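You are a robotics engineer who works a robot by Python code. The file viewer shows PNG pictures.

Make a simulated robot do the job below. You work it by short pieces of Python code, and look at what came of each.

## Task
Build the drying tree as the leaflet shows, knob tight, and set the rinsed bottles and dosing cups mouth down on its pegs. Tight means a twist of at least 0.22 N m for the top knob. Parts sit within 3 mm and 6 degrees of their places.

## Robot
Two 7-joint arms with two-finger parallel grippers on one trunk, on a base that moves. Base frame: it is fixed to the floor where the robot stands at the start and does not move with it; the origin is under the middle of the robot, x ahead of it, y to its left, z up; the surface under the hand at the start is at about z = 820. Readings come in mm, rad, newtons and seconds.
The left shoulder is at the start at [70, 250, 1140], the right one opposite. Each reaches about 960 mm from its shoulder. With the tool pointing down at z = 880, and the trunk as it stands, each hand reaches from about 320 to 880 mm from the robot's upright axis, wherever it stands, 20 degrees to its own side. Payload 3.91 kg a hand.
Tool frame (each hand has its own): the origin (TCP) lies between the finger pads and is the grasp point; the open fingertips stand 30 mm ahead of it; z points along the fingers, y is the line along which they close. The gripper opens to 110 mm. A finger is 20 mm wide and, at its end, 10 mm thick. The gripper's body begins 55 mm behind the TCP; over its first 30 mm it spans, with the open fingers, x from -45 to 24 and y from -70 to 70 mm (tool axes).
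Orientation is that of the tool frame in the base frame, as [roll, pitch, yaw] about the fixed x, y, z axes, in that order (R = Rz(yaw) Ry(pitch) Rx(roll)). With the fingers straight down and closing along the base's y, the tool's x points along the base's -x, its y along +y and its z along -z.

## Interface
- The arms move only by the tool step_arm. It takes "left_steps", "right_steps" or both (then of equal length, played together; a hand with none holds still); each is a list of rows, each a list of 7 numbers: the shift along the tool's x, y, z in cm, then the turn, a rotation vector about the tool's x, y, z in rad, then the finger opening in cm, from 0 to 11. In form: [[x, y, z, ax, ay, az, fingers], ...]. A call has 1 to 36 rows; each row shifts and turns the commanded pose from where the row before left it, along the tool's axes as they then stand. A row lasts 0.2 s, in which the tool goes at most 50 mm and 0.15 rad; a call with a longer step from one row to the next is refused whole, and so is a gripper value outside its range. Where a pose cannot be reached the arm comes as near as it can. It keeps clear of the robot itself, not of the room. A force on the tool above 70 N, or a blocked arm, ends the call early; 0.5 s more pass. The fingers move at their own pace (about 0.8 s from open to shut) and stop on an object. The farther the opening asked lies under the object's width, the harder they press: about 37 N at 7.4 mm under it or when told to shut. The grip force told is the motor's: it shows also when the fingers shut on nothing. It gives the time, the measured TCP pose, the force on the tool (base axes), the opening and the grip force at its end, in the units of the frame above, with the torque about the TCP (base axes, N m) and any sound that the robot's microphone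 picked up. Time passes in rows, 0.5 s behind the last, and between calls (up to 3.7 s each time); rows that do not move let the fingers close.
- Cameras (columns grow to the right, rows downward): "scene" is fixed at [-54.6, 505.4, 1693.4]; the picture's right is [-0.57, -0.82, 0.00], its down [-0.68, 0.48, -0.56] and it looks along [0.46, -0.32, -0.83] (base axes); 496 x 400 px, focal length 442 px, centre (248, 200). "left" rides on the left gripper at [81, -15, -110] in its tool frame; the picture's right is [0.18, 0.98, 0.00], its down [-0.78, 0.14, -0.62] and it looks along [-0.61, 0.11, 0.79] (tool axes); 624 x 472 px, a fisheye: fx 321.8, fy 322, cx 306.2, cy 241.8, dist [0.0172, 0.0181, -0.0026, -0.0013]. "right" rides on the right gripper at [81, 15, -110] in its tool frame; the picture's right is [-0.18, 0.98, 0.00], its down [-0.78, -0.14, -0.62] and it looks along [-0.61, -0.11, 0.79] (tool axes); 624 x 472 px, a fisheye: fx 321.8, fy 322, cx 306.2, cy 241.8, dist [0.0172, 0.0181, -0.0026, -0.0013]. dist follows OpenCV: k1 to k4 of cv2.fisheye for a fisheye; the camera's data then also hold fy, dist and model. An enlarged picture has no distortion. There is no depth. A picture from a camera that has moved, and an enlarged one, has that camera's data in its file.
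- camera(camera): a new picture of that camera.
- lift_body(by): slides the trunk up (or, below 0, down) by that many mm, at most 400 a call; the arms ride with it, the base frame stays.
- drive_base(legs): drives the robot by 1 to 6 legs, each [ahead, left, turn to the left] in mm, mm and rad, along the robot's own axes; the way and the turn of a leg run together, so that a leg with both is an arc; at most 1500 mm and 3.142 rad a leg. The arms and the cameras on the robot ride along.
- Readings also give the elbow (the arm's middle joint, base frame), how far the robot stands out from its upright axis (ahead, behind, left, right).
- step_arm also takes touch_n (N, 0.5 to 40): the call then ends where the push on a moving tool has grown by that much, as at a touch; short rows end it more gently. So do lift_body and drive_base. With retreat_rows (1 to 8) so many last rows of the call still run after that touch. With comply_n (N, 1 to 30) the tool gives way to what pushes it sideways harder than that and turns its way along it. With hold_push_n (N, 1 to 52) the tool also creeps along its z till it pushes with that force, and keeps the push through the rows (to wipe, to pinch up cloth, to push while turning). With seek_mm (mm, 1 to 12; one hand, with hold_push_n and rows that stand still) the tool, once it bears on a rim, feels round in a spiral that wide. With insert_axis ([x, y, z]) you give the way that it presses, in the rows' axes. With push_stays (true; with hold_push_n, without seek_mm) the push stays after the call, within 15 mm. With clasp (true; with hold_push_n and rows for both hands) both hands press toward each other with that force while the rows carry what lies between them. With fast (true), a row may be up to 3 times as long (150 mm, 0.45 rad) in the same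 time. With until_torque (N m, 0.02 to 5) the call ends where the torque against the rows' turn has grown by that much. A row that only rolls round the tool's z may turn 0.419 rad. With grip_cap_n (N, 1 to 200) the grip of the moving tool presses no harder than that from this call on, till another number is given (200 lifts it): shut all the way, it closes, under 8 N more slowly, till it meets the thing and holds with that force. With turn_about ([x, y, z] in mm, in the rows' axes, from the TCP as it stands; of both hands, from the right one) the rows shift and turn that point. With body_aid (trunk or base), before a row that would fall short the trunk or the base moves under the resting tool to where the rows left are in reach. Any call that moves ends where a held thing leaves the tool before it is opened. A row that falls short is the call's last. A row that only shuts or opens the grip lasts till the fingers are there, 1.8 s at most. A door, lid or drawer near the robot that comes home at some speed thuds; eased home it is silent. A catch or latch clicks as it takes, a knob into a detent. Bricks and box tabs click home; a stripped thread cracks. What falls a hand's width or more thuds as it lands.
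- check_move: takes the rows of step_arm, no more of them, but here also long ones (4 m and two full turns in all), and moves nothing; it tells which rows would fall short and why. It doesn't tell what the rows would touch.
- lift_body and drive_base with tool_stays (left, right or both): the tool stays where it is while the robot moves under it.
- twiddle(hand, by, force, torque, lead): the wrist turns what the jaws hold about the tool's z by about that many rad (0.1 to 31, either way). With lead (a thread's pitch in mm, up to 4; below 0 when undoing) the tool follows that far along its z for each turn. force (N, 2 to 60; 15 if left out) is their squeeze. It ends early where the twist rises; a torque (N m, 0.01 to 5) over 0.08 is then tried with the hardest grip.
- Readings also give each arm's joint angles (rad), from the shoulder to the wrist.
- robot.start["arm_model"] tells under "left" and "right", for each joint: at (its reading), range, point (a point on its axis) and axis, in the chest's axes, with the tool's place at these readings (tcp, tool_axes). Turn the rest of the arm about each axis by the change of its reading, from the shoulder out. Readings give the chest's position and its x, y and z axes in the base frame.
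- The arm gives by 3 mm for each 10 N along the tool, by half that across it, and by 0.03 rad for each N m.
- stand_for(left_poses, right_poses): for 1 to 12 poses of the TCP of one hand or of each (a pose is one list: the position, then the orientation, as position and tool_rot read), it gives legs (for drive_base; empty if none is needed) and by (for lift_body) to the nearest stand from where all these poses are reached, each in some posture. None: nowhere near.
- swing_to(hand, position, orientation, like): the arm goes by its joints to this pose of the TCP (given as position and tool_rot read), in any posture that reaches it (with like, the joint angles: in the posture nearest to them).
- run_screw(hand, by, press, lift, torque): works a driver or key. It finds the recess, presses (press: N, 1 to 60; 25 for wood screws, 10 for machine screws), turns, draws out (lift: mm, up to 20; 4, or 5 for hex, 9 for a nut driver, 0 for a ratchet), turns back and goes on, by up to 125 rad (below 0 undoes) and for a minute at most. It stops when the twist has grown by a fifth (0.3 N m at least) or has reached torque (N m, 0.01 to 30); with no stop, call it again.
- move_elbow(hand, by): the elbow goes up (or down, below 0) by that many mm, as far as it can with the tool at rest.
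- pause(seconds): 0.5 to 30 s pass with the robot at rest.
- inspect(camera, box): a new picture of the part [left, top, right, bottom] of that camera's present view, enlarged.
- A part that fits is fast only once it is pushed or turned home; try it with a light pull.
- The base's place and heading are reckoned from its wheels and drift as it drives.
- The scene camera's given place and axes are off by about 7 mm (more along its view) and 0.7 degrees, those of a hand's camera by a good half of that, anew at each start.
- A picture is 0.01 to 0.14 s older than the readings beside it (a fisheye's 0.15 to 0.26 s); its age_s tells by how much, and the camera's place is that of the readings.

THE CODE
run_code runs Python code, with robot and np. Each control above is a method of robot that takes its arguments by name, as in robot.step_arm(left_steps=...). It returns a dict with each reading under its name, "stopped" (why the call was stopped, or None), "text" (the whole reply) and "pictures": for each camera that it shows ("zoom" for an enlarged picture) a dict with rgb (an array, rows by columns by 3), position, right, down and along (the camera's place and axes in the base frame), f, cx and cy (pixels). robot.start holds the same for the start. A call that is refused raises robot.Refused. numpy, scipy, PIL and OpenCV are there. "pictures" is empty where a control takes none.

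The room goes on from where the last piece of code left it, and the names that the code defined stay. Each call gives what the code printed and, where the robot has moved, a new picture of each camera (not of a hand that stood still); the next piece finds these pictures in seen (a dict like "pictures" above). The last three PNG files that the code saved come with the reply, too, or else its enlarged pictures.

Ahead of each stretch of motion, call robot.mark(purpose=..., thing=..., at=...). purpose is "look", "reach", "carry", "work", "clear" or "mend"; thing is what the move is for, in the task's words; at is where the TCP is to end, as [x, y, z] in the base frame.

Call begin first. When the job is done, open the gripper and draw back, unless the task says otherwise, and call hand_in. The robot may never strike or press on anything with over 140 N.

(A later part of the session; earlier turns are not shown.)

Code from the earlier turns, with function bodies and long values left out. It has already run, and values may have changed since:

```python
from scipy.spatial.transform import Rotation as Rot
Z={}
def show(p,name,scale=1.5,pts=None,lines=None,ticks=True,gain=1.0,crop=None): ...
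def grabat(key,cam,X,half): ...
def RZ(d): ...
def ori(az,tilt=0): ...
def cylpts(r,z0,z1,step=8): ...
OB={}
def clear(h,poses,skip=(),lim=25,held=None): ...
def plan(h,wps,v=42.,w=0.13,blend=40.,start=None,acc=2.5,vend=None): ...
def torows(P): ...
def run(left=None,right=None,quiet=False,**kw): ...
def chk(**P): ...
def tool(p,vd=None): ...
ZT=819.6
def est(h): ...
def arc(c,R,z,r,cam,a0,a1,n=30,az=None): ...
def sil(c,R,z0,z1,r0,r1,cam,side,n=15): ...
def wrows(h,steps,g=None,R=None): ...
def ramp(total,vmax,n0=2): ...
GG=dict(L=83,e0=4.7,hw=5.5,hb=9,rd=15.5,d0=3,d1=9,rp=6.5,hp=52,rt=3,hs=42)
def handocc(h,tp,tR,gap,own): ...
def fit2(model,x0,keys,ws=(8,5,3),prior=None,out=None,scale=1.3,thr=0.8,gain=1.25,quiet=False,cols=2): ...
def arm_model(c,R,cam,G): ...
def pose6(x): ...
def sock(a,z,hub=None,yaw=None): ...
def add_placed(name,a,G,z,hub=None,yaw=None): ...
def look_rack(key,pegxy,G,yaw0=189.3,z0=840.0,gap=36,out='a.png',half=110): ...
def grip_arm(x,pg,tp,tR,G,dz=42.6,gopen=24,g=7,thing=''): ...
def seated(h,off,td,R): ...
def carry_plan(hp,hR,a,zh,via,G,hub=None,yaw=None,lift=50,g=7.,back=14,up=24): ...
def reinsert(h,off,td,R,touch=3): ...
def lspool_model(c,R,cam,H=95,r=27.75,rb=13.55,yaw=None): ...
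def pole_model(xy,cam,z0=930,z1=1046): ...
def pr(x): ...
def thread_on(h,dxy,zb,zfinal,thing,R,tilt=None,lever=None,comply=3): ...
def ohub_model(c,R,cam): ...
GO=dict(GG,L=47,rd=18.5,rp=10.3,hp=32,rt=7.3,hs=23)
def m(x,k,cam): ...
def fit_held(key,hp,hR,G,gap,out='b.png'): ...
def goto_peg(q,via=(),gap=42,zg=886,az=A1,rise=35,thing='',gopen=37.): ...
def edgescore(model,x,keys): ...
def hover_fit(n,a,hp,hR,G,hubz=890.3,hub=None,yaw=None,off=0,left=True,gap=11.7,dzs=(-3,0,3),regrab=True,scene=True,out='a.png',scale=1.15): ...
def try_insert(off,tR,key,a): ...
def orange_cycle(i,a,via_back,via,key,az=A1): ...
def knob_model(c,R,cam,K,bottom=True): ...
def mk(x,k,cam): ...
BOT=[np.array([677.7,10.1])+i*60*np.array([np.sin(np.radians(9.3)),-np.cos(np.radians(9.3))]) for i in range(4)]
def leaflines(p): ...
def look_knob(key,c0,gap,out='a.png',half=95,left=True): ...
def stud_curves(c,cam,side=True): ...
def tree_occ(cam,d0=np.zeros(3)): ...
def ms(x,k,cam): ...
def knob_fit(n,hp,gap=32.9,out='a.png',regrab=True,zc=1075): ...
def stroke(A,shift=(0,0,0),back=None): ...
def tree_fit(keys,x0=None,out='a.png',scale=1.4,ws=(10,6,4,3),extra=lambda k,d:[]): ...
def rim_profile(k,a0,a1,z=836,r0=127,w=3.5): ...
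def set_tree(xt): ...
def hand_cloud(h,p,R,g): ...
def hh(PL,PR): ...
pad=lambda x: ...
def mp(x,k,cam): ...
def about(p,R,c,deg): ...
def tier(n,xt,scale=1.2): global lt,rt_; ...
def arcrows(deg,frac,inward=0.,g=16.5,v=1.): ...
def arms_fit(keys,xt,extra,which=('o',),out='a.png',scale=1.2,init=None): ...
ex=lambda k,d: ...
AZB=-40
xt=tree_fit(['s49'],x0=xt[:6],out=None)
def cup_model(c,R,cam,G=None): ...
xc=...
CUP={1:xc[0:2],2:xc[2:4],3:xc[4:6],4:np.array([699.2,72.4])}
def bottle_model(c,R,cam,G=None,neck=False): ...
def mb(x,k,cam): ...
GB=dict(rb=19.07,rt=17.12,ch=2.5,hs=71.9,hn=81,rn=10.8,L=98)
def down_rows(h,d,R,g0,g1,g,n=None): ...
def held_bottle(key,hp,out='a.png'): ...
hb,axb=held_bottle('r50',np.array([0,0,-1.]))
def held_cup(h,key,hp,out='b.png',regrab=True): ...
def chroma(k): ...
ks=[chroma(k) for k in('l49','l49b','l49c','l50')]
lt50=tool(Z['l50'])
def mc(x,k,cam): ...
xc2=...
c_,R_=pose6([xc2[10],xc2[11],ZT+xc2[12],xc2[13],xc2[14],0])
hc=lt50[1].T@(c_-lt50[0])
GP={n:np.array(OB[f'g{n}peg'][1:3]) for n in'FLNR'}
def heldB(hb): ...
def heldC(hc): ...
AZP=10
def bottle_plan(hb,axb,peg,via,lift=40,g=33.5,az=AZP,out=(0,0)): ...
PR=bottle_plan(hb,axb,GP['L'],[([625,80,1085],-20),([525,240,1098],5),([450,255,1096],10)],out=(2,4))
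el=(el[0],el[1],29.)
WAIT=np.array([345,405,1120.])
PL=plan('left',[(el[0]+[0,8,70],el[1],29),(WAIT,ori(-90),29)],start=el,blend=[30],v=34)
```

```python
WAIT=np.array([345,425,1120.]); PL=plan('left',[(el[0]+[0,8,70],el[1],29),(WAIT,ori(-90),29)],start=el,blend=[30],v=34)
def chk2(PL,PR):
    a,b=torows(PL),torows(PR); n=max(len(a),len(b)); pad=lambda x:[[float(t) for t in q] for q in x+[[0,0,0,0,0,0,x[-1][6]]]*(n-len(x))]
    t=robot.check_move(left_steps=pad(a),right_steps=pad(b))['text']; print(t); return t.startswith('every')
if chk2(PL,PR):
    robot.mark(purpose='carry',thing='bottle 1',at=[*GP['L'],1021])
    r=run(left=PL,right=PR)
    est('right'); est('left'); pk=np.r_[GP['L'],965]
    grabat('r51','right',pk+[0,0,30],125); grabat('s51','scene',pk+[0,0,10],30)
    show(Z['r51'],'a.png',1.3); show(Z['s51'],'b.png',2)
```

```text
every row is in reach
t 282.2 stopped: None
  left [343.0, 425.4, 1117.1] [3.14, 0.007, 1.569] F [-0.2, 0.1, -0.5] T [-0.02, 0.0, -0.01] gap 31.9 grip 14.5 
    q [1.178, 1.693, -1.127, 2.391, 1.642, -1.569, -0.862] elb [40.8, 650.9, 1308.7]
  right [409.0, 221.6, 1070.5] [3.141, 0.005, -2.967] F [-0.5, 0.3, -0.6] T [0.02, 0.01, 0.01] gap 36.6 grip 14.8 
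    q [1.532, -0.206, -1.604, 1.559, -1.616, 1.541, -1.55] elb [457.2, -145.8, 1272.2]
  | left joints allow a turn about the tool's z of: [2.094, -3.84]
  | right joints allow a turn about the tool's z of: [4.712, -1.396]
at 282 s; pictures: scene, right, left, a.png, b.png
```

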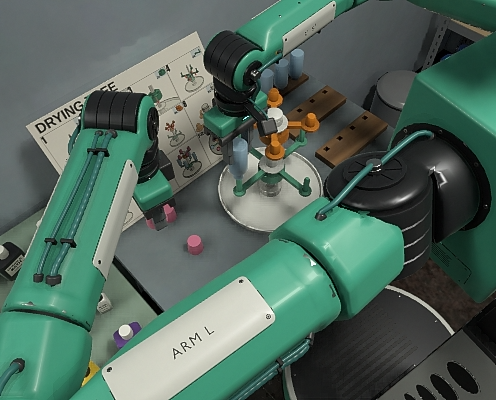

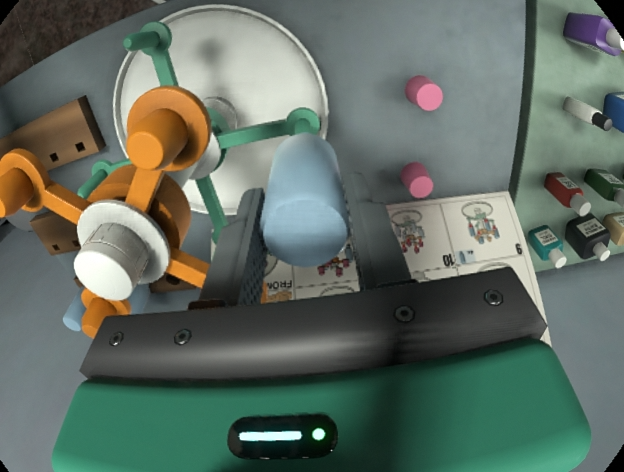

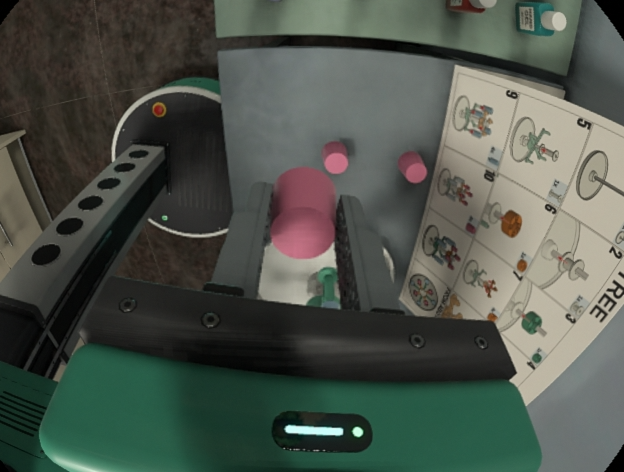

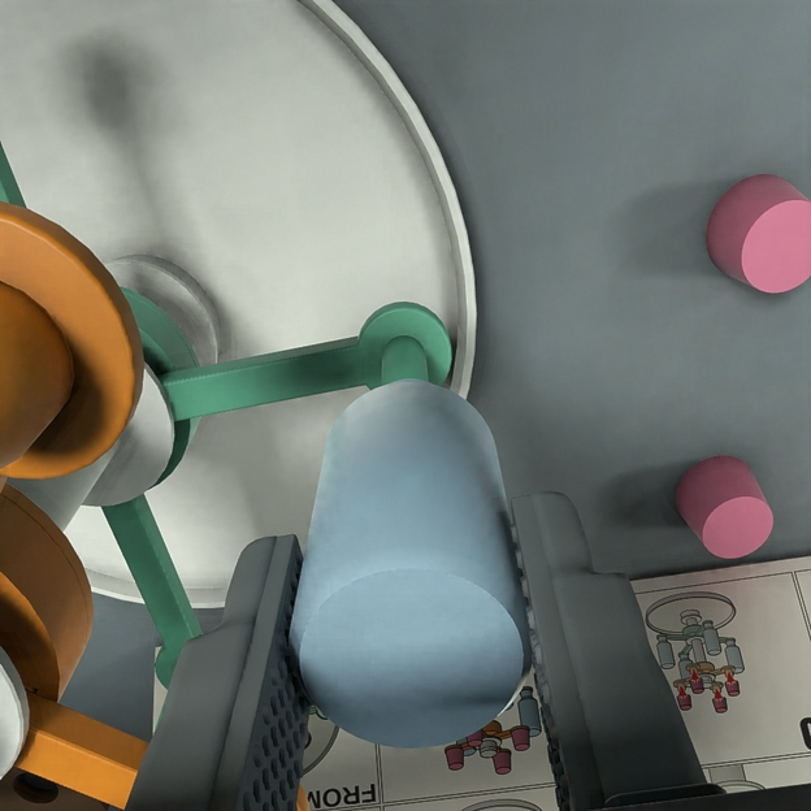

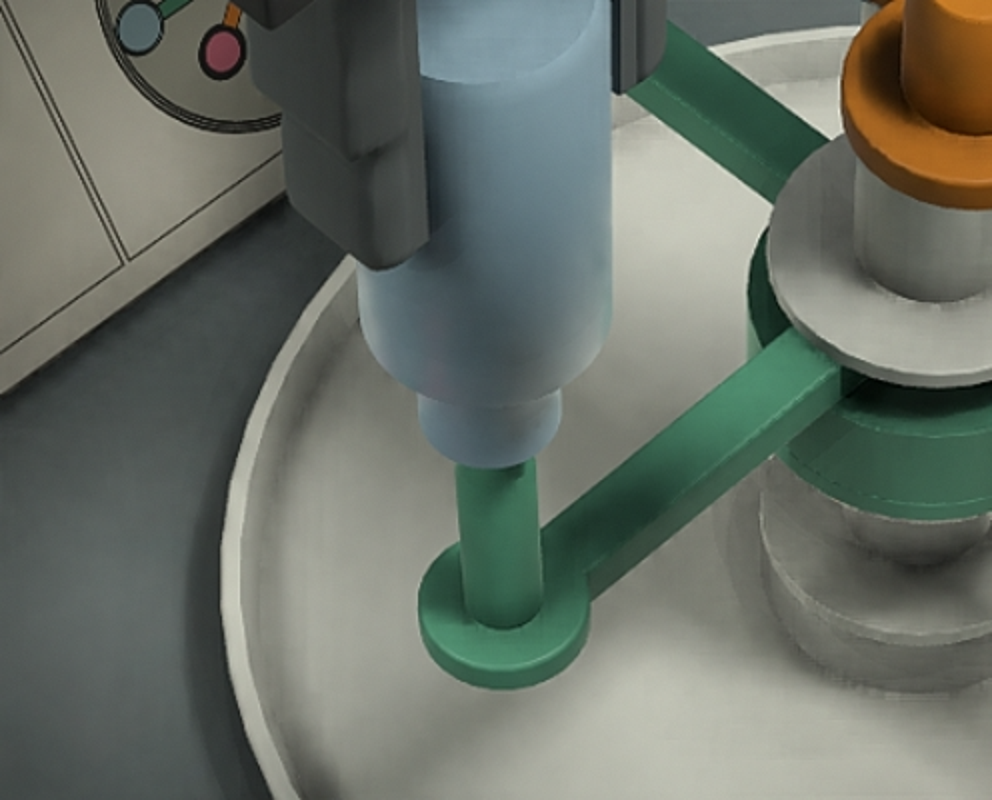

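```python
GA={'F':0,'L':90,'N':180,'R':270}; OA={'FL':0,'NL':90,'NR':180,'FR':270}; ONPEG=[]
def core_occ():
    I=np.eye(3); return [('c',np.r_[xt[3:5],0],I,30.8,1019.5,1043.4),('c',np.r_[xt[3:5],0],I,28,1043,1057.6),('c',np.r_[xt[3:5],0],I,16.5,1043,1081),('c',np.r_[xt[0:2],0],I,30.8,890.3,914.2),('c',np.r_[xt[0:2],0],I,28,924.5,928.5),('c',np.r_[xt[0:2],0],I,14,914,1019.5)]+ONPEG
def tree_curves(cam,t0,a0,dev):
    o=[];oc=[];tg=None
    for t,G,z,c,yw in(('g',GG,914.3,xt[0:2],xt[2]),('o',GO,1043.4,xt[3:5],xt[5])):
        for a in(0,90,180,270):
            cs,Rs=sock(a,z,np.array(c),yw)
            if (t,a)==(t0,a0): cs=cs+Rs@dev[:3]; Rs=Rs@RZ(dev[3])@Rot.from_euler('y',dev[4],degrees=True).as_matrix(); tg=(cs+Rs@[G['L'],0,0],Rs)
            q,w=arm_model(cs,Rs,cam,G); o+=q; oc+=w
    return o,oc+core_occ(),tg
def bottle_fit(n,peg,hb,axb,regrab=True,scene=True,freeL=False,out='a.png',scale=1.15):
    ks=[f'r{n}']+([f's{n}'] if scene else []); pk=np.r_[GP[peg],965]
    if regrab:
        est('right'); grabat(ks[0],'right',pk+[0,0,30],125)
        if scene: grabat(ks[1],'scene',pk+[0,0,10],30)
    tp,tR=tool(Z[ks[0]]); a0=GA[peg]
    def m(x,k,cam,part='both'):
        d=x[10:13] if k[0]=='r' else np.zeros(3); c,R=pose6([*x[:5],0]); cm=cam+d
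        o,oc=bottle_model(c,R,cm); L,rn=x[13:15]
        if k[0]=='s': o+=[arc(c,R,-L,rn,cm,-80,80,20)]+[sil(c,R,-L+.5,-L+6,rn,rn,cm,s,6) for s in(1,-1)]
        oc+=[('c',c,R,rn-.3,-L+.1,-70)]
        o2,oc2,tg=tree_curves(cm,'g',a0,x[5:10]); m.tg=tg
        return (o+o2 if part=='both' else o2 if part=='tree' else o),oc+oc2+handocc('right',tp+x[10:13],tR,38,k[0]=='r'),d
    up=-(tR@axb); x=np.r_[tp+tR@hb,np.degrees(-up[1]),np.degrees(up[0]),np.zeros(8),GB['L'],GB['rn']]
    def mh(d,k,cam):
        y=x.copy(); y[10:13]=d; y[:3]+=d; return m(y,k,cam,'tree')
    cand=[fit2(mh,d0,ks[:1],ws=(14,8,4),prior=lambda d:d/1.5,quiet=True) for d0 in([0,0,0],[0,0,1.5],[0,0,-1.5])]
    x[10:13]=max(cand,key=lambda d:edgescore(mh,d,ks[:1])); x[:3]+=x[10:13]; x0=x.copy()
    x=fit2(m,x,ks,ws=(8,5,3,2.5),thr=.6,prior=lambda x:np.r_[(x[:3]-x[10:13]-x0[:3]+x0[10:13])/1.,(x[3:5]-x0[3:5])/1.,x[5:10]/[.3,.3,.4,1.5,.7],x[10:13]/1.5,(x[13:]-x0[13:])/([3,1] if freeL else [.05,.05])],out=out,scale=scale)
    c,R=pose6([*x[:5],0]); m(x,ks[0],tp); pb,Rg=m.tg; top=pb+Rg@[0,0,GG['hp']]; mouth=c+R@[0,0,-x[13]]; off=top-mouth
    print('peg top - mouth',off,'tilt',x[3:5],'disc top z',(pb+Rg@[0,0,GG['d1']])[2]); return x,off,tR
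print(GG,GO); GB['L']=96
xb,off,tR=bottle_fit(51,'L',hb,axb,regrab=False,freeL=True)
```

```text
{'L': 78.2, 'e0': 4.75, 'hw': 5.88, 'hb': 9.4, 'rd': 13.9, 'd0': 3.6, 'd1': 9.4, 'rp': 6.4, 'hp': 51.2, 'rt': 3.55, 'hs': 43, 'td': 17.15} {'L': 50.1, 'e0': 4.75, 'hw': 5.88, 'hb': 9.4, 'rd': 18.8, 'd0': 3.7, 'd1': 9.4, 'rp': 10.5, 'hp': 31.7, 'rt': 7.5, 'hs': 23, 'td': 17.15}
fit [ 407.89  222.52 1072.17   -0.07   -0.59   -0.67   -0.51   -0.07   -0.      0.75   -0.6     0.44    0.13   97.69   11.03] 
 sd [0.13 0.08 0.2  0.06 0.07 0.11 0.13 0.25 0.1  0.18 0.08 0.06 0.13 0.28 0.1 ] n [367, 294] med 0.48
peg top - mouth [  0.847  -1.059 -10.088] tilt [-0.073 -0.592] disc top z 922.6030858437824
at 282 s; pictures: a.png
```

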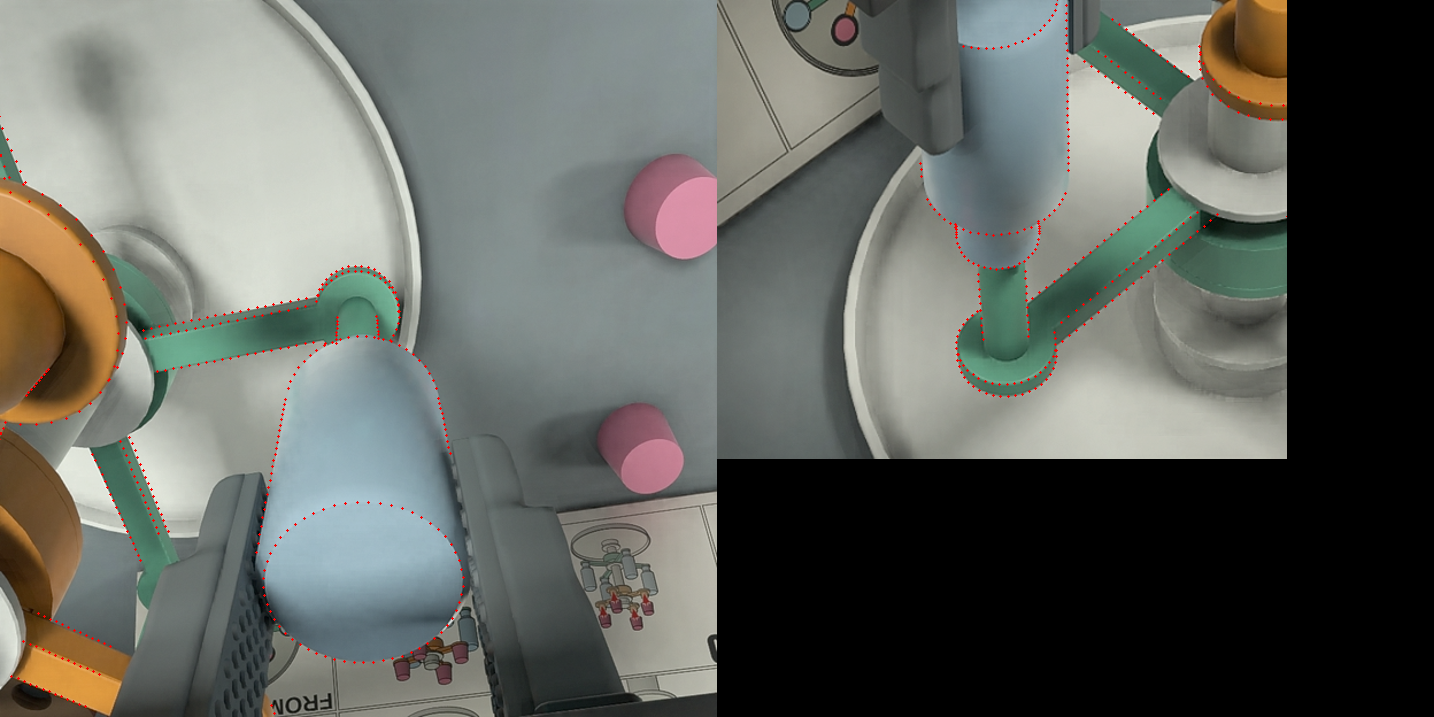

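```python
GB['L']=97.7; GB['rn']=11.0
def lower_on(h,off,depth,R,touch=2.2,f=.8):
    dx,dy,dz=off; tot=-dz+depth
    mid=ramp(tot-3.0+dz*0+1.5,4.9,1); st=[[dx*f*a,dy*f*a,-s] for s,a in zip(mid,[.6,.4]+[0]*40)]
    st[-1][2]=min(st[-1][2]+1.0,-1.2); st+=[[0,0,-1.1]]*6
    z0=est(h)[0][2]; r=run(**{h:wrows(h,st,R=R)},touch_n=touch); z1=est(h)[0][2]
    print('went down',round(z0-z1,1),'expected',round(tot,1),'rows',len(st)); return abs(z0-z1-tot)<2.5
robot.mark(purpose='carry',thing='bottle 1',at=[*GP['L'],1019.5])
ok=lower_on('right',off,41.8,tR); print(ok)
xb,off,tR=bottle_fit(52,'L',hb,axb)
```

```text
t 286.1 stopped: stopped in row 17 (right hand): the force on the tool changed by as much as was asked; the commanded pose now lies on the row's line, as far along as the tool got
  right [409.7, 221.1, 1018.4] [3.139, 0.005, -2.967] F [-0.3, 0.3, 0.9] T [0.07, 0.04, 0.0] gap 36.6 grip 14.7 
    q [1.468, -0.206, -1.681, 1.543, -1.679, 1.475, -1.559] elb [454.6, -146.9, 1247.9]
  | right joints allow a turn about the tool's z of: [4.712, -1.396]
  | stopped in row 17 (right hand): the force on the tool changed by as much as was asked; the commanded pose now lies on the row's line, as far along as the tool got
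went down 52.0 expected 51.9 rows 18
True
fit [ 408.63  220.91 1021.21   -0.01   -0.66   -0.01   -0.37    0.09    0.52    0.74   -0.47    0.26    1.52   97.7    11.02] 
 sd [0.25 0.17 0.4  0.05 0.06 0.21 0.16 0.31 0.15 0.31 0.23 0.16 0.4  0.05 0.04] n [232, 212] med 0.26
peg top - mouth [-0.968  0.918 41.072] tilt [-0.007 -0.661] disc top z 922.7837001935637
at 286 s; pictures: scene, right, a.png
```

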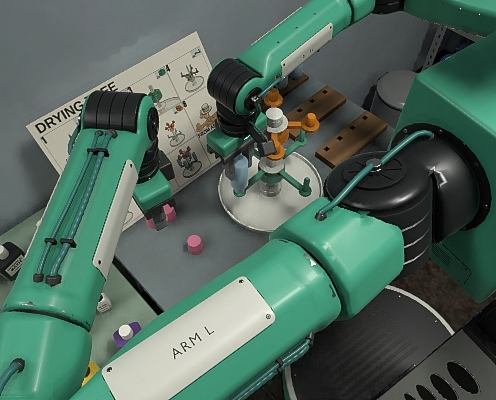

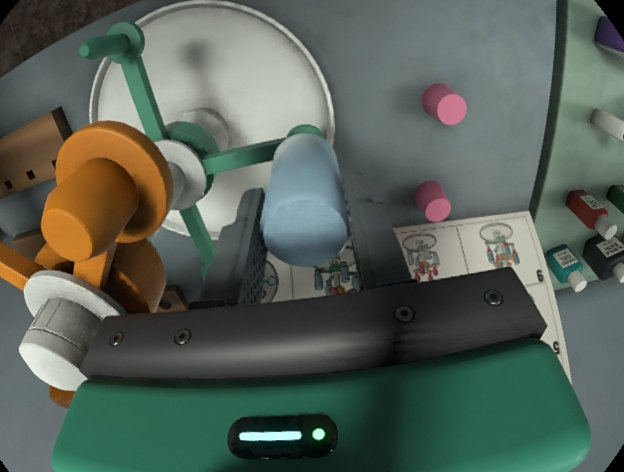

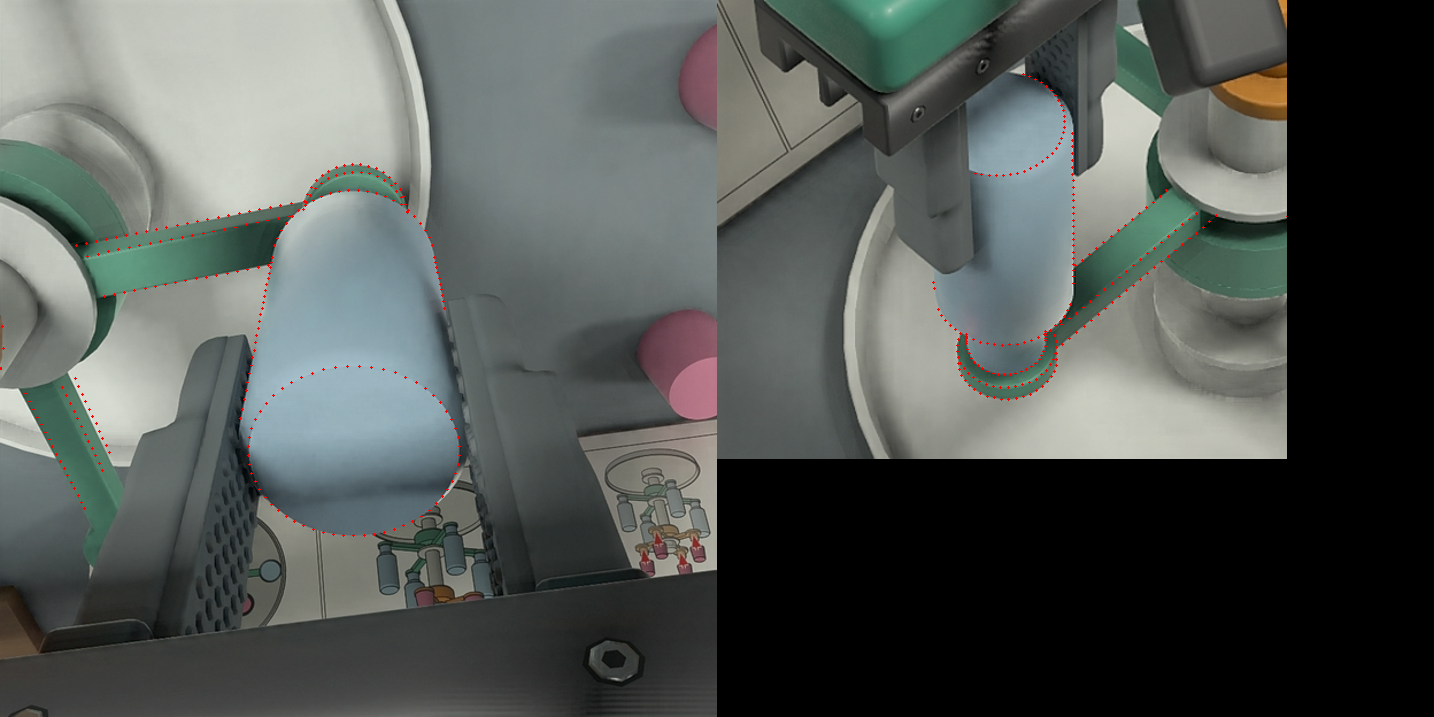

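```python
def set_bottle(peg):
    OB['B'+peg]=('cyl',*GP[peg],19.5,923,1022); ONPEG.append(('c',np.r_[GP[peg],0],np.eye(3),18.8,949,1021))
def to_bottle(i,via,rise=45,az=AZB,gopen=50.):
    e=est('right'); P=[e,(e[0],e[1],gopen)]; q=BOT[i-1]+[-.6,0]
    P+=plan('right',[(e[0]+[0,0,rise],e[1],gopen)]+[(p,ori(z),54) for p,z in via]+[(np.r_[q,1010],ori(az),54),(np.r_[q,957],ori(az),54)],start=P[-1],blend=[18]+[55]*len(via)+[28],v=42,w=.14)[1:]
    c=clear('right',P[2:],lim=20); print(len(P),c); chk(right=P); assert not c or c[0][0]>3.5
    return P
def go_split(h,P,n,thing0,thing1,at):
    robot.mark(purpose='clear',thing=thing0,at=P[n][0].tolist()); r=run(**{h:P[:2]},quiet=True); assert r['stopped'] is None
    robot.mark(purpose='reach',thing=thing1,at=list(map(float,at))); r=run(**{h:P[1:]}); assert r['stopped'] is None; return r
def look_bottle(key,i,out='a.png'):
    est('right'); c0=np.r_[BOT[i-1]+[-.6,0],917.9]; grabat(key,'right',c0-[0,0,30],110); tp,tR=tool(Z[key])
    def m(x,k,cam):
        c,R=pose6([*x[:5],0]); o,oc=bottle_model(c,R,cam); return o,oc+handocc('right',tp,tR,54,True),np.zeros(3)
    pri=lambda x:np.r_[(x[:3]-c0)/2,x[3:]/.7]
    cand=[fit2(m,np.r_[c0+d,0,0],[key],ws=(18,10,5,3),prior=pri,thr=.5,quiet=True) for d in([0,0,0],[0,0,2],[0,0,-2])]
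    x=fit2(m,max(cand,key=lambda x:edgescore(m,x,[key])),[key],ws=(3,),prior=pri,thr=.5,out=out,scale=1.0); print('top - tcp',x[:3]-tp); return x,tp,tR
set_bottle('L')
P=to_bottle(2,[([445,190,1135],5),([610,30,1115],-28)],rise=80)
robot.mark(purpose='reach',thing='bottle 2',at=[*BOT[1],917]); r=run(right=P)
x,tp,tR=look_bottle('r53',2); show(grabat('s53','scene',np.r_[GP['L'],965],36),'b.png',1.6)
```

```text
18 [(4.8, 'BL', 'finger', 0), (11.1, 'b2', 'finger', 15), (16.5, 'oFLpeg', 'body', 0), (17.8, 'oNLpeg', 'body', 0), (18.8, 'b3', 'finger', 15), (19.6, 'oFLpeg', 'finger', 3)]
every row is in reach
t 290.1 stopped: None
  right [686.1, -50.8, 957.8] [-3.133, -0.004, 2.439] F [-0.3, 0.8, 0.1] T [0.02, 0.0, 0.03] gap 53.7 grip 0.1 
    q [1.391, 0.267, -1.644, 1.201, -1.689, 1.4, -1.489] elb [452.4, -339.1, 1215.8]
  | right joints allow a turn about the tool's z of: [4.538, -1.396]
fit [686.61 -49.32 918.7   -0.15  -0.08] 
 sd [0.09 0.09 0.24 0.07 0.08] n [130] med 0.23
top - tcp [  1.739   1.489 -40.433]
at 290 s; pictures: scene, right, a.png, b.png
```

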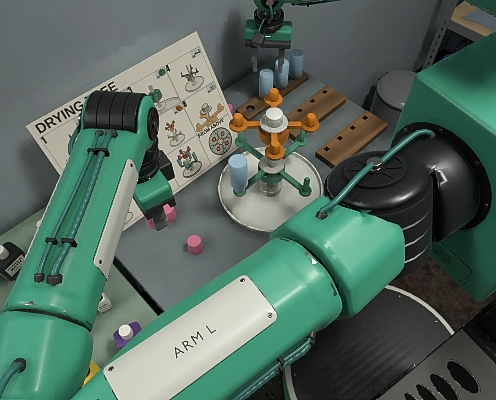

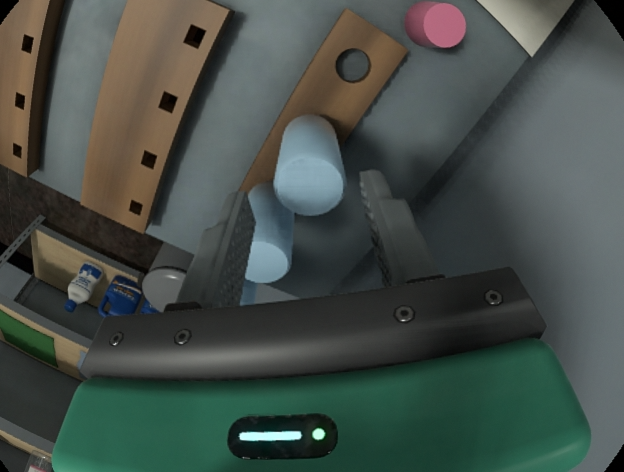

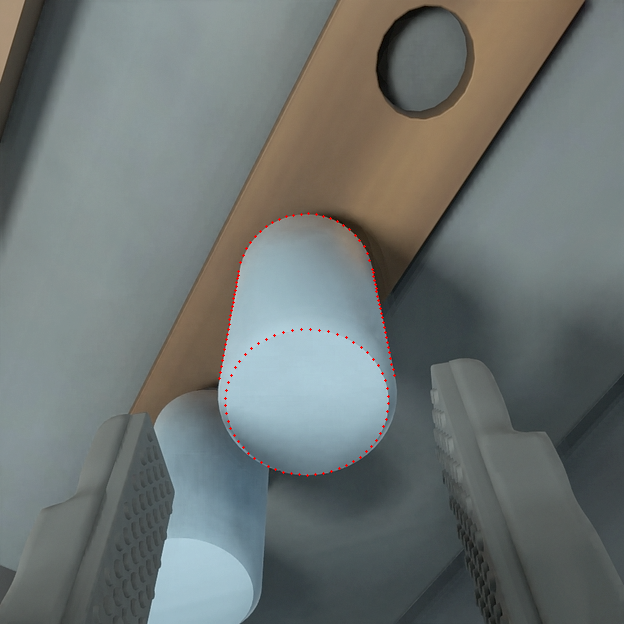

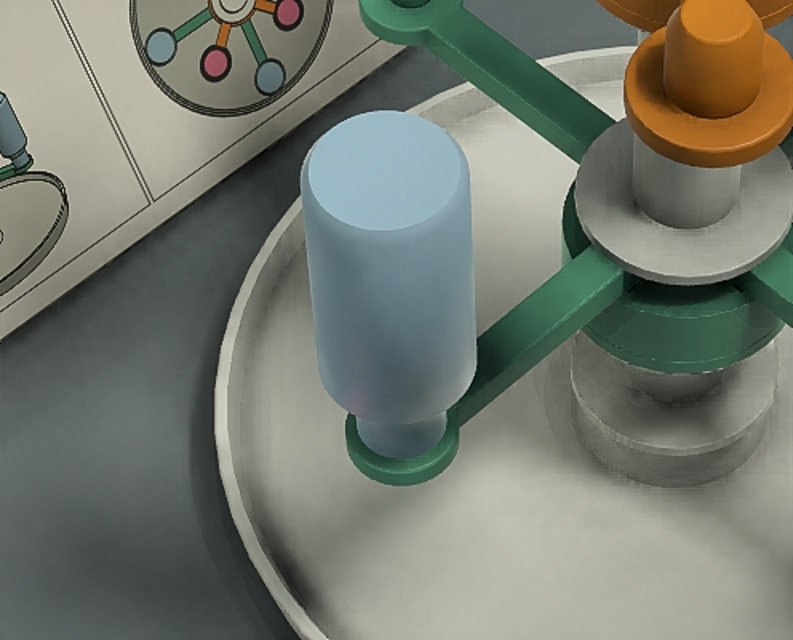

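```python
def grip_bottle(i,x,tp,tR,key):
    d=x[:3]+[0,0,-1]-tp; d[:2]*=.85
    robot.mark(purpose='reach',thing=f'bottle {i}',at=(tp+d).tolist())
    r=run(right=down_rows('right',d,tR,53,47,33.5,5)); assert r['stopped'] is None and 35<r['right_finger_gap']<39
    OB.pop(f'b{i}'); return held_bottle(key,np.array([0,0,-1.]),out='b.png')
hb,axb=grip_bottle(2,x,tp,tR,'r54'); assert abs(hb[0])<3 and np.abs(axb[:2]).max()<.03
PR=bottle_plan(hb,axb,GP['F'],[([640,20,1085],-20),([562,120,1098],6)],out=(4,-2))
cl=clear('right',PR[4:],held=heldB(hb),lim=22); assert not cl or cl[0][0]>6
robot.mark(purpose='carry',thing='bottle 2',at=[*GP['F'],1020]); r=run(right=PR)
xb,off,tR=bottle_fit(55,'F',hb,axb)
```

```text
t 291.9 stopped: None
  right [686.4, -49.5, 916.9] [-3.137, 0.003, 2.44] F [-0.6, -0.8, 0.3] T [-0.03, -0.01, -0.01] gap 36.5 grip 11.0 
    q [1.339, 0.241, -1.667, 1.141, -1.723, 1.342, -1.511] elb [452.5, -327.0, 1194.9]
  | left_mean force: [-0.11, 0.12, -0.05]
  | right_mean force: [0.12, -0.11, -0.17]
  | right joints allow a turn about the tool's z of: [4.538, -1.396]
fit [686.78 -48.62 918.25  -0.18   0.07] 
 sd [0.07 0.09 0.15 0.07 0.07] n [116] med 0.23
bottle in hand [ 1.203  0.245 -1.222] axis [ 0.002 -0.     1.   ]
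16 [(10.7, 'gFpeg', 'held', 11)]
every row is in reach
t 295.4 stopped: None
  right [528.1, 142.3, 1067.4] [3.138, -0.008, -2.968] F [0.5, -0.3, -0.3] T [0.01, -0.03, -0.02] gap 36.5 grip 14.5 
    q [1.527, -0.009, -1.592, 1.464, -1.606, 1.543, -1.841] elb [469.1, -227.8, 1271.6]
  | right joints allow a turn about the tool's z of: [4.887, -1.047]
fit [ 524.67  142.86 1071.21    0.07    0.58   -0.05   -0.2     0.3     0.21    0.52   -1.25    0.42    1.65   97.7    11.  ] 
 sd [0.1  0.05 0.15 0.06 0.08 0.1  0.1  0.23 0.1  0.22 0.02 0.02 0.08 0.05 0.05] n [411, 385] med 0.48
peg top - mouth [ 1.122 -1.675 -8.439] tilt [0.066 0.584] disc top z 923.280215864793
at 295 s; pictures: scene, right, b.png, a.png
```

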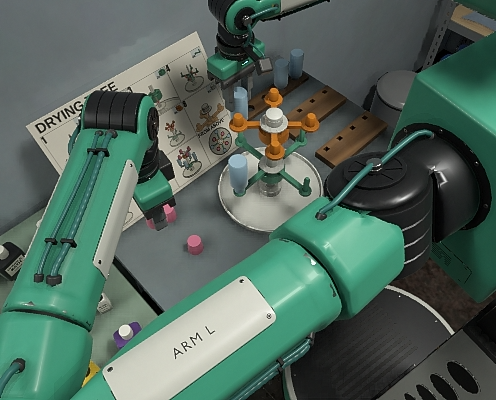

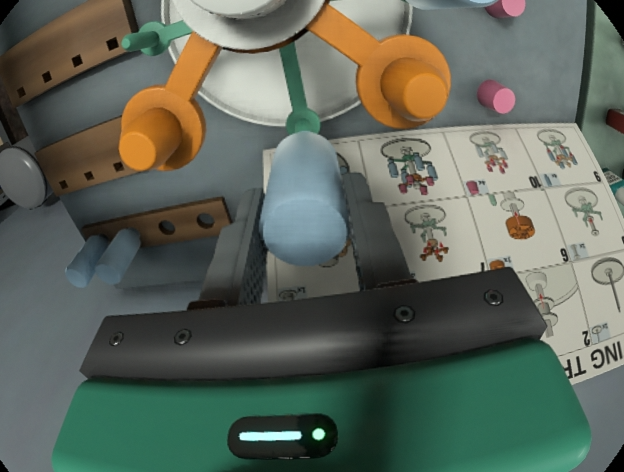

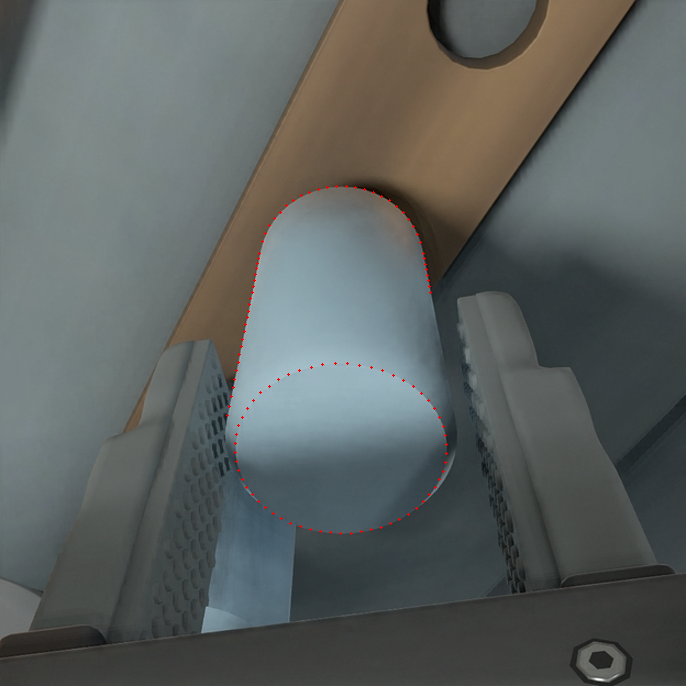

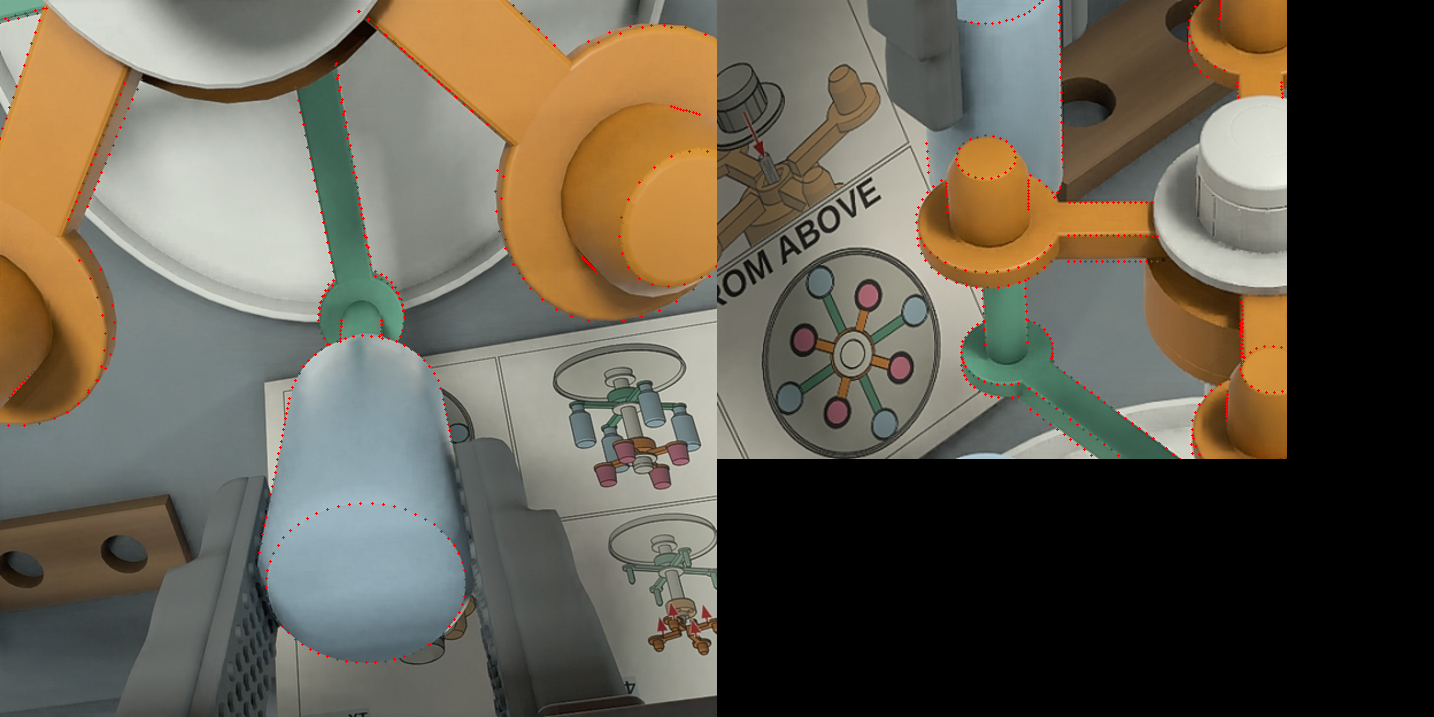

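```python
ok=lower_on('right',off,41.8,tR,f=.75); print(ok)
xb,off,tR=bottle_fit(56,'F',hb,axb)
```

```text
t 299.4 stopped: stopped in row 17 (right hand): the force on the tool changed by as much as was asked; the commanded pose now lies on the row's line, as far along as the tool got
  right [526.6, 139.6, 1018.0] [3.138, -0.008, -2.968] F [0.0, 0.7, 0.5] T [0.03, 0.01, 0.0] gap 36.5 grip 14.1 
    q [1.463, -0.007, -1.646, 1.45, -1.663, 1.48, -1.85] elb [465.5, -227.6, 1242.2]
  | right joints allow a turn about the tool's z of: [4.887, -1.047]
  | stopped in row 17 (right hand): the force on the tool changed by as much as was asked; the commanded pose now lies on the row's line, as far along as the tool got
went down 49.9 expected 50.2 rows 17
True
fit [ 525.41  140.52 1020.17    0.07    0.58   -0.01   -0.46   -0.11    0.17    1.17   -1.23   -0.02    0.55   97.7    11.02] 
 sd [0.1  0.06 0.11 0.05 0.07 0.11 0.13 0.27 0.13 0.29 0.05 0.04 0.12 0.05 0.04] n [199, 393] med 0.47
peg top - mouth [ 1.028  0.443 41.309] tilt [0.074 0.575] disc top z 921.9905554062128
at 299 s; pictures: scene, right, a.png
```

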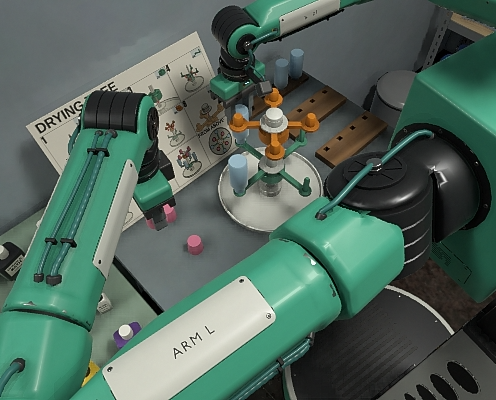

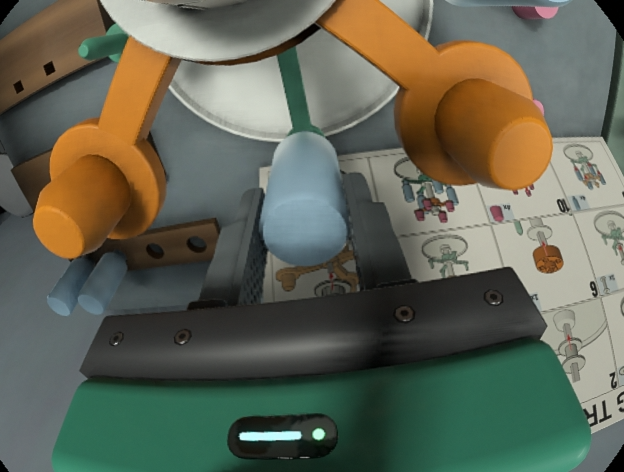

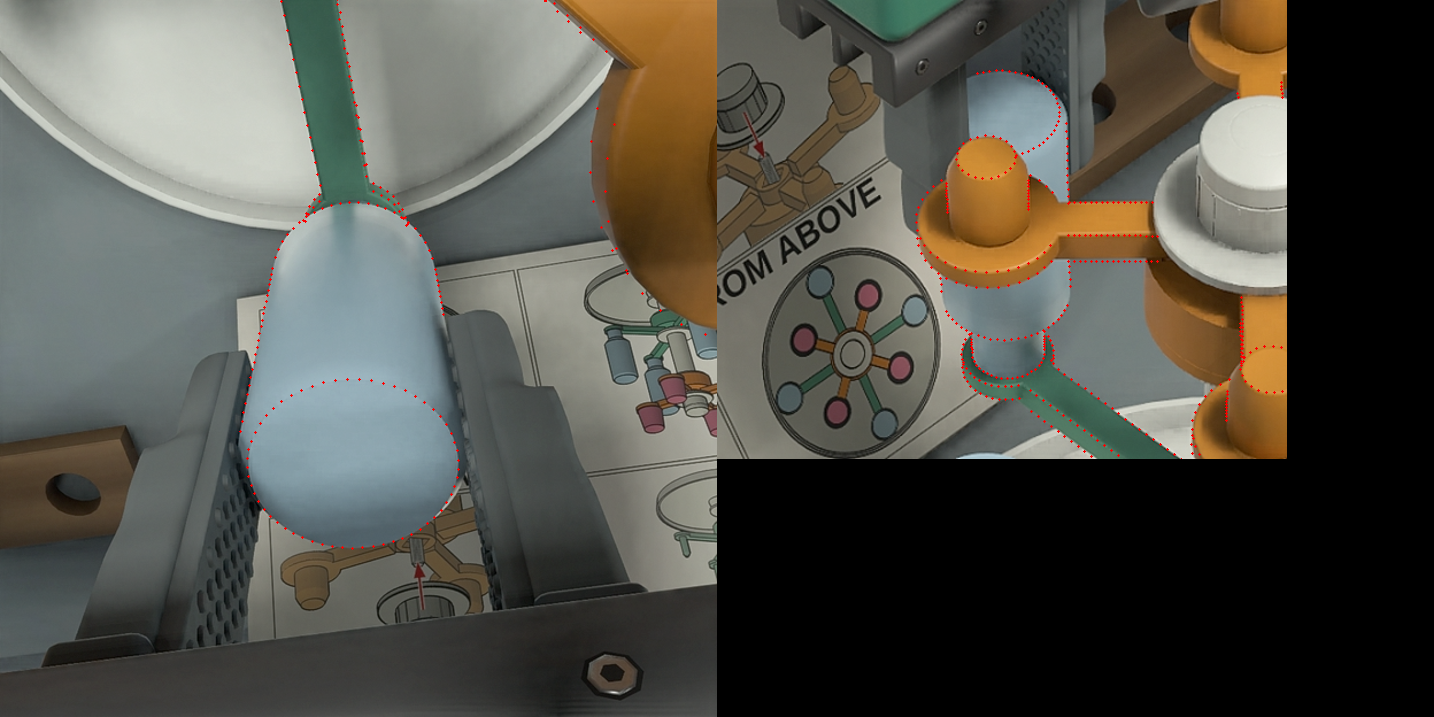

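```python
def down_rows(h,d,R,g0,g1,g,n=5):
    fr=ramp(1,1/(n-1.01),1); rows=[]
    for f,gg in zip(fr,np.linspace(g0,g1,len(fr))): rows+=wrows(h,[np.array(d)*f],g=gg,R=R)
    return rows+[[0,0,0,0,0,0,g1/10],[0,0,0,0,0,0,g/10]]
set_bottle('F')
P=to_bottle(3,[([615,60,1075],-12)],rise=62)
robot.mark(purpose='reach',thing='bottle 3',at=[*BOT[2],917]); r=run(right=P)
x,tp,tR=look_bottle('r57',3); assert fit2.med<.6 and np.abs((x[:3]-tp)[:2]).max()<5
hb,axb=grip_bottle(3,x,tp,tR,'r58'); assert abs(hb[0])<3 and np.abs(axb[:2]).max()<.03
PR=bottle_plan(hb,axb,GP['N'],[([610,-85,1070],-25),([410,-20,1098],0),([318,30,1098],10)],out=(-4,-6))
```

```text
15 [(4.4, 'BF', 'finger', 0), (11.1, 'b3', 'finger', 12), (18.8, 'b4', 'finger', 12)]
every row is in reach
t 302.8 stopped: None
  right [696.1, -109.4, 956.8] [3.14, 0.006, 2.436] F [1.0, 0.0, -1.0] T [-0.02, 0.02, 0.01] gap 54.5 grip 0.0 
    q [1.388, 0.372, -1.637, 1.229, -1.695, 1.386, -1.562] elb [442.1, -377.4, 1217.3]
  | right joints allow a turn about the tool's z of: [4.538, -1.396]
fit [ 695.66 -106.87  915.14   -0.07   -0.01] 
 sd [0.09 0.09 0.23 0.07 0.08] n [130] med 0.23
top - tcp [ -0.763   2.322 -41.361]
t 304.8 stopped: None
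  right [694.6, -107.2, 914.3] [3.141, 0.003, 2.44] F [0.0, 0.6, 0.5] T [-0.02, -0.01, 0.02] gap 36.5 grip 12.2 
    q [1.333, 0.349, -1.656, 1.185, -1.724, 1.332, -1.573] elb [444.7, -370.0, 1197.2]
  | left_mean force: [0.12, -0.09, -0.45]
  | right_mean force: [-0.11, 0.06, -0.28]
  | right joints allow a turn about the tool's z of: [5.061, -1.396]
fit [ 695.66 -106.53  918.93   -1.26   -0.07] 
 sd [0.11 0.15 0.19 0.1  0.09] n [109] med 0.4
bottle in hand [-1.087  0.98  -4.491] axis [-0.013 -0.015  1.   ]
22 [(10.1, 'gNpeg', 'held', 17)]
every row is in reach
at 305 s; pictures: scene, right, a.png, b.png
```

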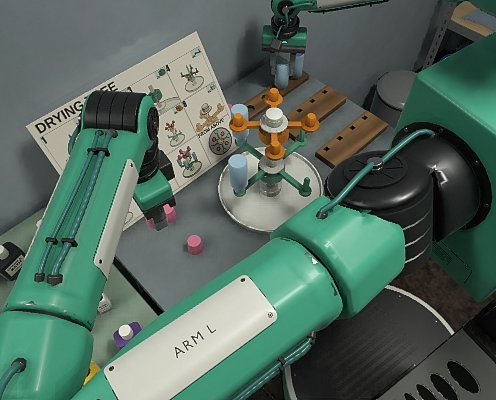

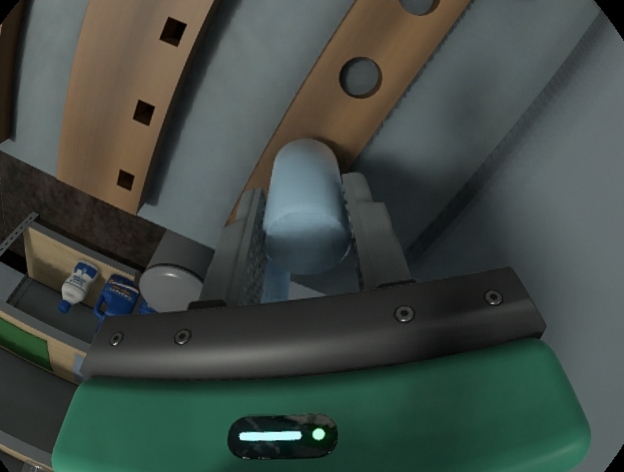

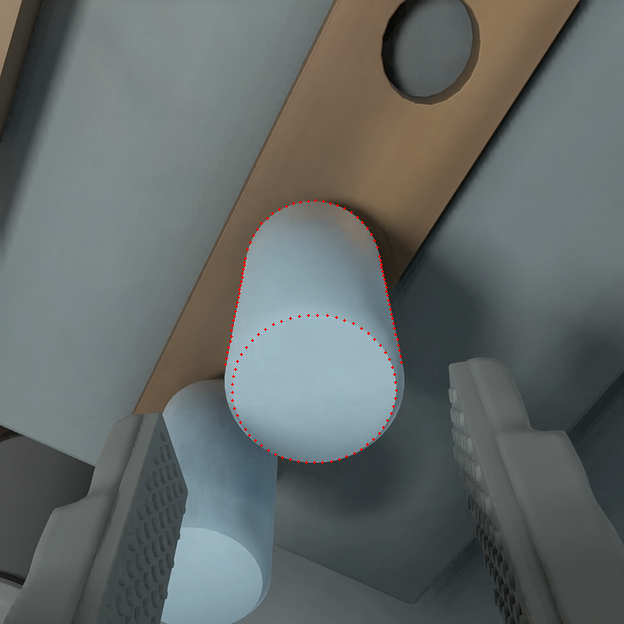

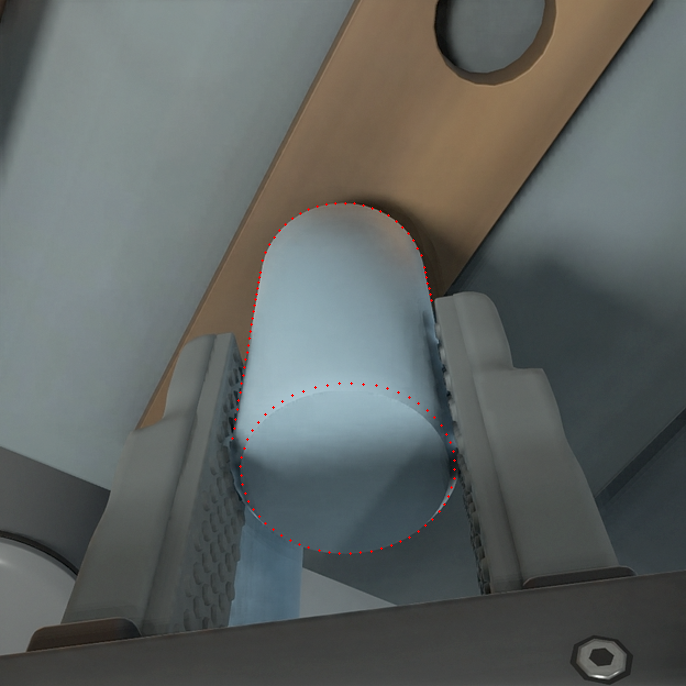

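```python
def held_bottle(key,hp,out='b.png'):
    e=est('right'); c0=e[0]+e[1]@hp; grabat(key,'right',c0-[0,0,30],120); tp,tR=tool(Z[key])
    def m(x,k,cam):
        c,R=pose6([*x[:5],0]); o,oc=bottle_model(c,R,cam); return o,oc+handocc('right',tp,tR,38,True),np.zeros(3)
    pri=lambda x:np.r_[tR.T@(x[:3]-c0)/[2,.5,2.5],x[3:]/.8]
    cand=[fit2(m,np.r_[c0+tR@d,0,0],[key],ws=(12,7,4,3),prior=pri,thr=.5,quiet=True) for d in([0,0,0],[-1.5,0,-2],[1.5,0,-2],[-1.5,0,2],[1.5,0,2],[-2,0,0],[2,0,0])]
    x=fit2(m,max(cand,key=lambda x:edgescore(m,x,[key])),[key],ws=(3,),prior=pri,thr=.5,out=out,scale=1.0)
    c,R=pose6([*x[:5],0]); h=tR.T@(c-tp); ax=tR.T@-R[:,2]; print('bottle in hand',h,'axis',ax); return h,ax
hb,axb=held_bottle('r58',np.array([0,0,-2.]))
PR=bottle_plan(hb,axb,GP['N'],[([610,-85,1070],-25),([410,-20,1098],0),([318,30,1098],10)],out=(-4,-6))
for p in PR: print(p[0].round(0),end=' ')
```

```text
fit [ 696.52 -108.34  917.32   -0.02    0.4 ] 
 sd [0.07 0.09 0.14 0.07 0.06] n [116] med 0.24
bottle in hand [-2.914  0.159 -2.884] axis [ 0.007 -0.004  1.   ]
22 [(10.5, 'gNpeg', 'held', 17)]
every row is in reach
[ 694. -107.  914.] [ 694. -107.  917.] [ 694. -107.  925.] [ 694. -107.  935.] [ 689. -105.  962.] [ 667. -100.  992.] [ 645.  -94. 1022.] [ 621.  -88. 1049.] [ 591.  -78. 1068.] [ 556.  -68. 1078.] [ 521.  -56. 1082.] [ 486.  -45. 1087.] [ 451.  -33. 1092.] [ 416.  -20. 1096.] [ 382.   -4. 1098.] [ 350.   14. 1098.] [ 325.   41. 1096.] [ 321.   78. 1091.] [ 325.  102. 1082.] [ 327.  106. 1073.] [ 327.  106. 1070.] [ 327.  106. 1068.]
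at 305 s; pictures: scene, b.png
```

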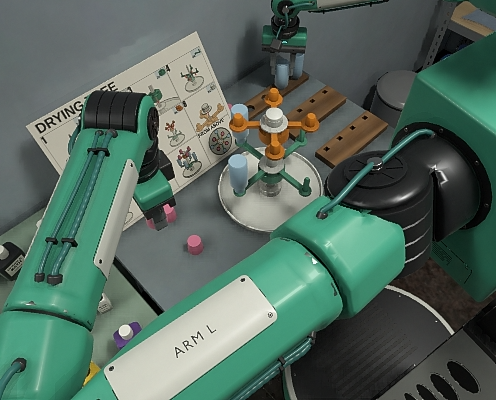

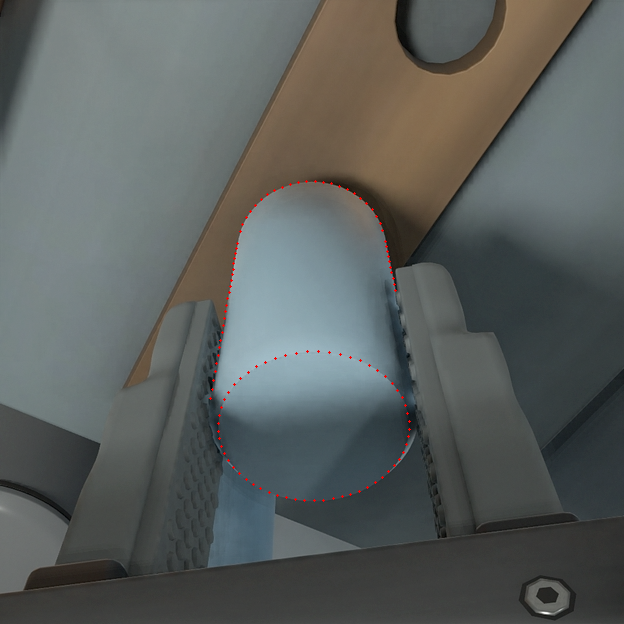

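```python
robot.mark(purpose='carry',thing='bottle 3',at=[*GP['N'],1018]); r=run(right=PR)
xb,off,tR=bottle_fit(59,'N',hb,axb)
```

```text
t 309.2 stopped: None
  right [325.9, 103.1, 1069.5] [-3.139, 0.008, -2.963] F [-0.4, 0.8, 0.4] T [-0.01, -0.01, 0.02] gap 36.5 grip 12.5 
    q [1.525, 0.021, -1.621, 2.056, -1.646, 1.548, -1.283] elb [470.2, -239.7, 1269.6]
  | right joints allow a turn about the tool's z of: [4.363, -1.571]
fit [ 328.19  104.66 1073.25   -0.15   -0.01    0.1     0.56    0.6    -0.54    0.47   -0.9     0.76    1.14   97.72   11.  ] 
 sd [0.1  0.07 0.15 0.06 0.06 0.1  0.17 0.25 0.12 0.18 0.08 0.06 0.14 0.05 0.04] n [261, 326] med 0.28
peg top - mouth [  0.392   1.759 -10.077] tilt [-0.146 -0.007] disc top z 923.6623707038416
at 309 s; pictures: scene, right, a.png
```

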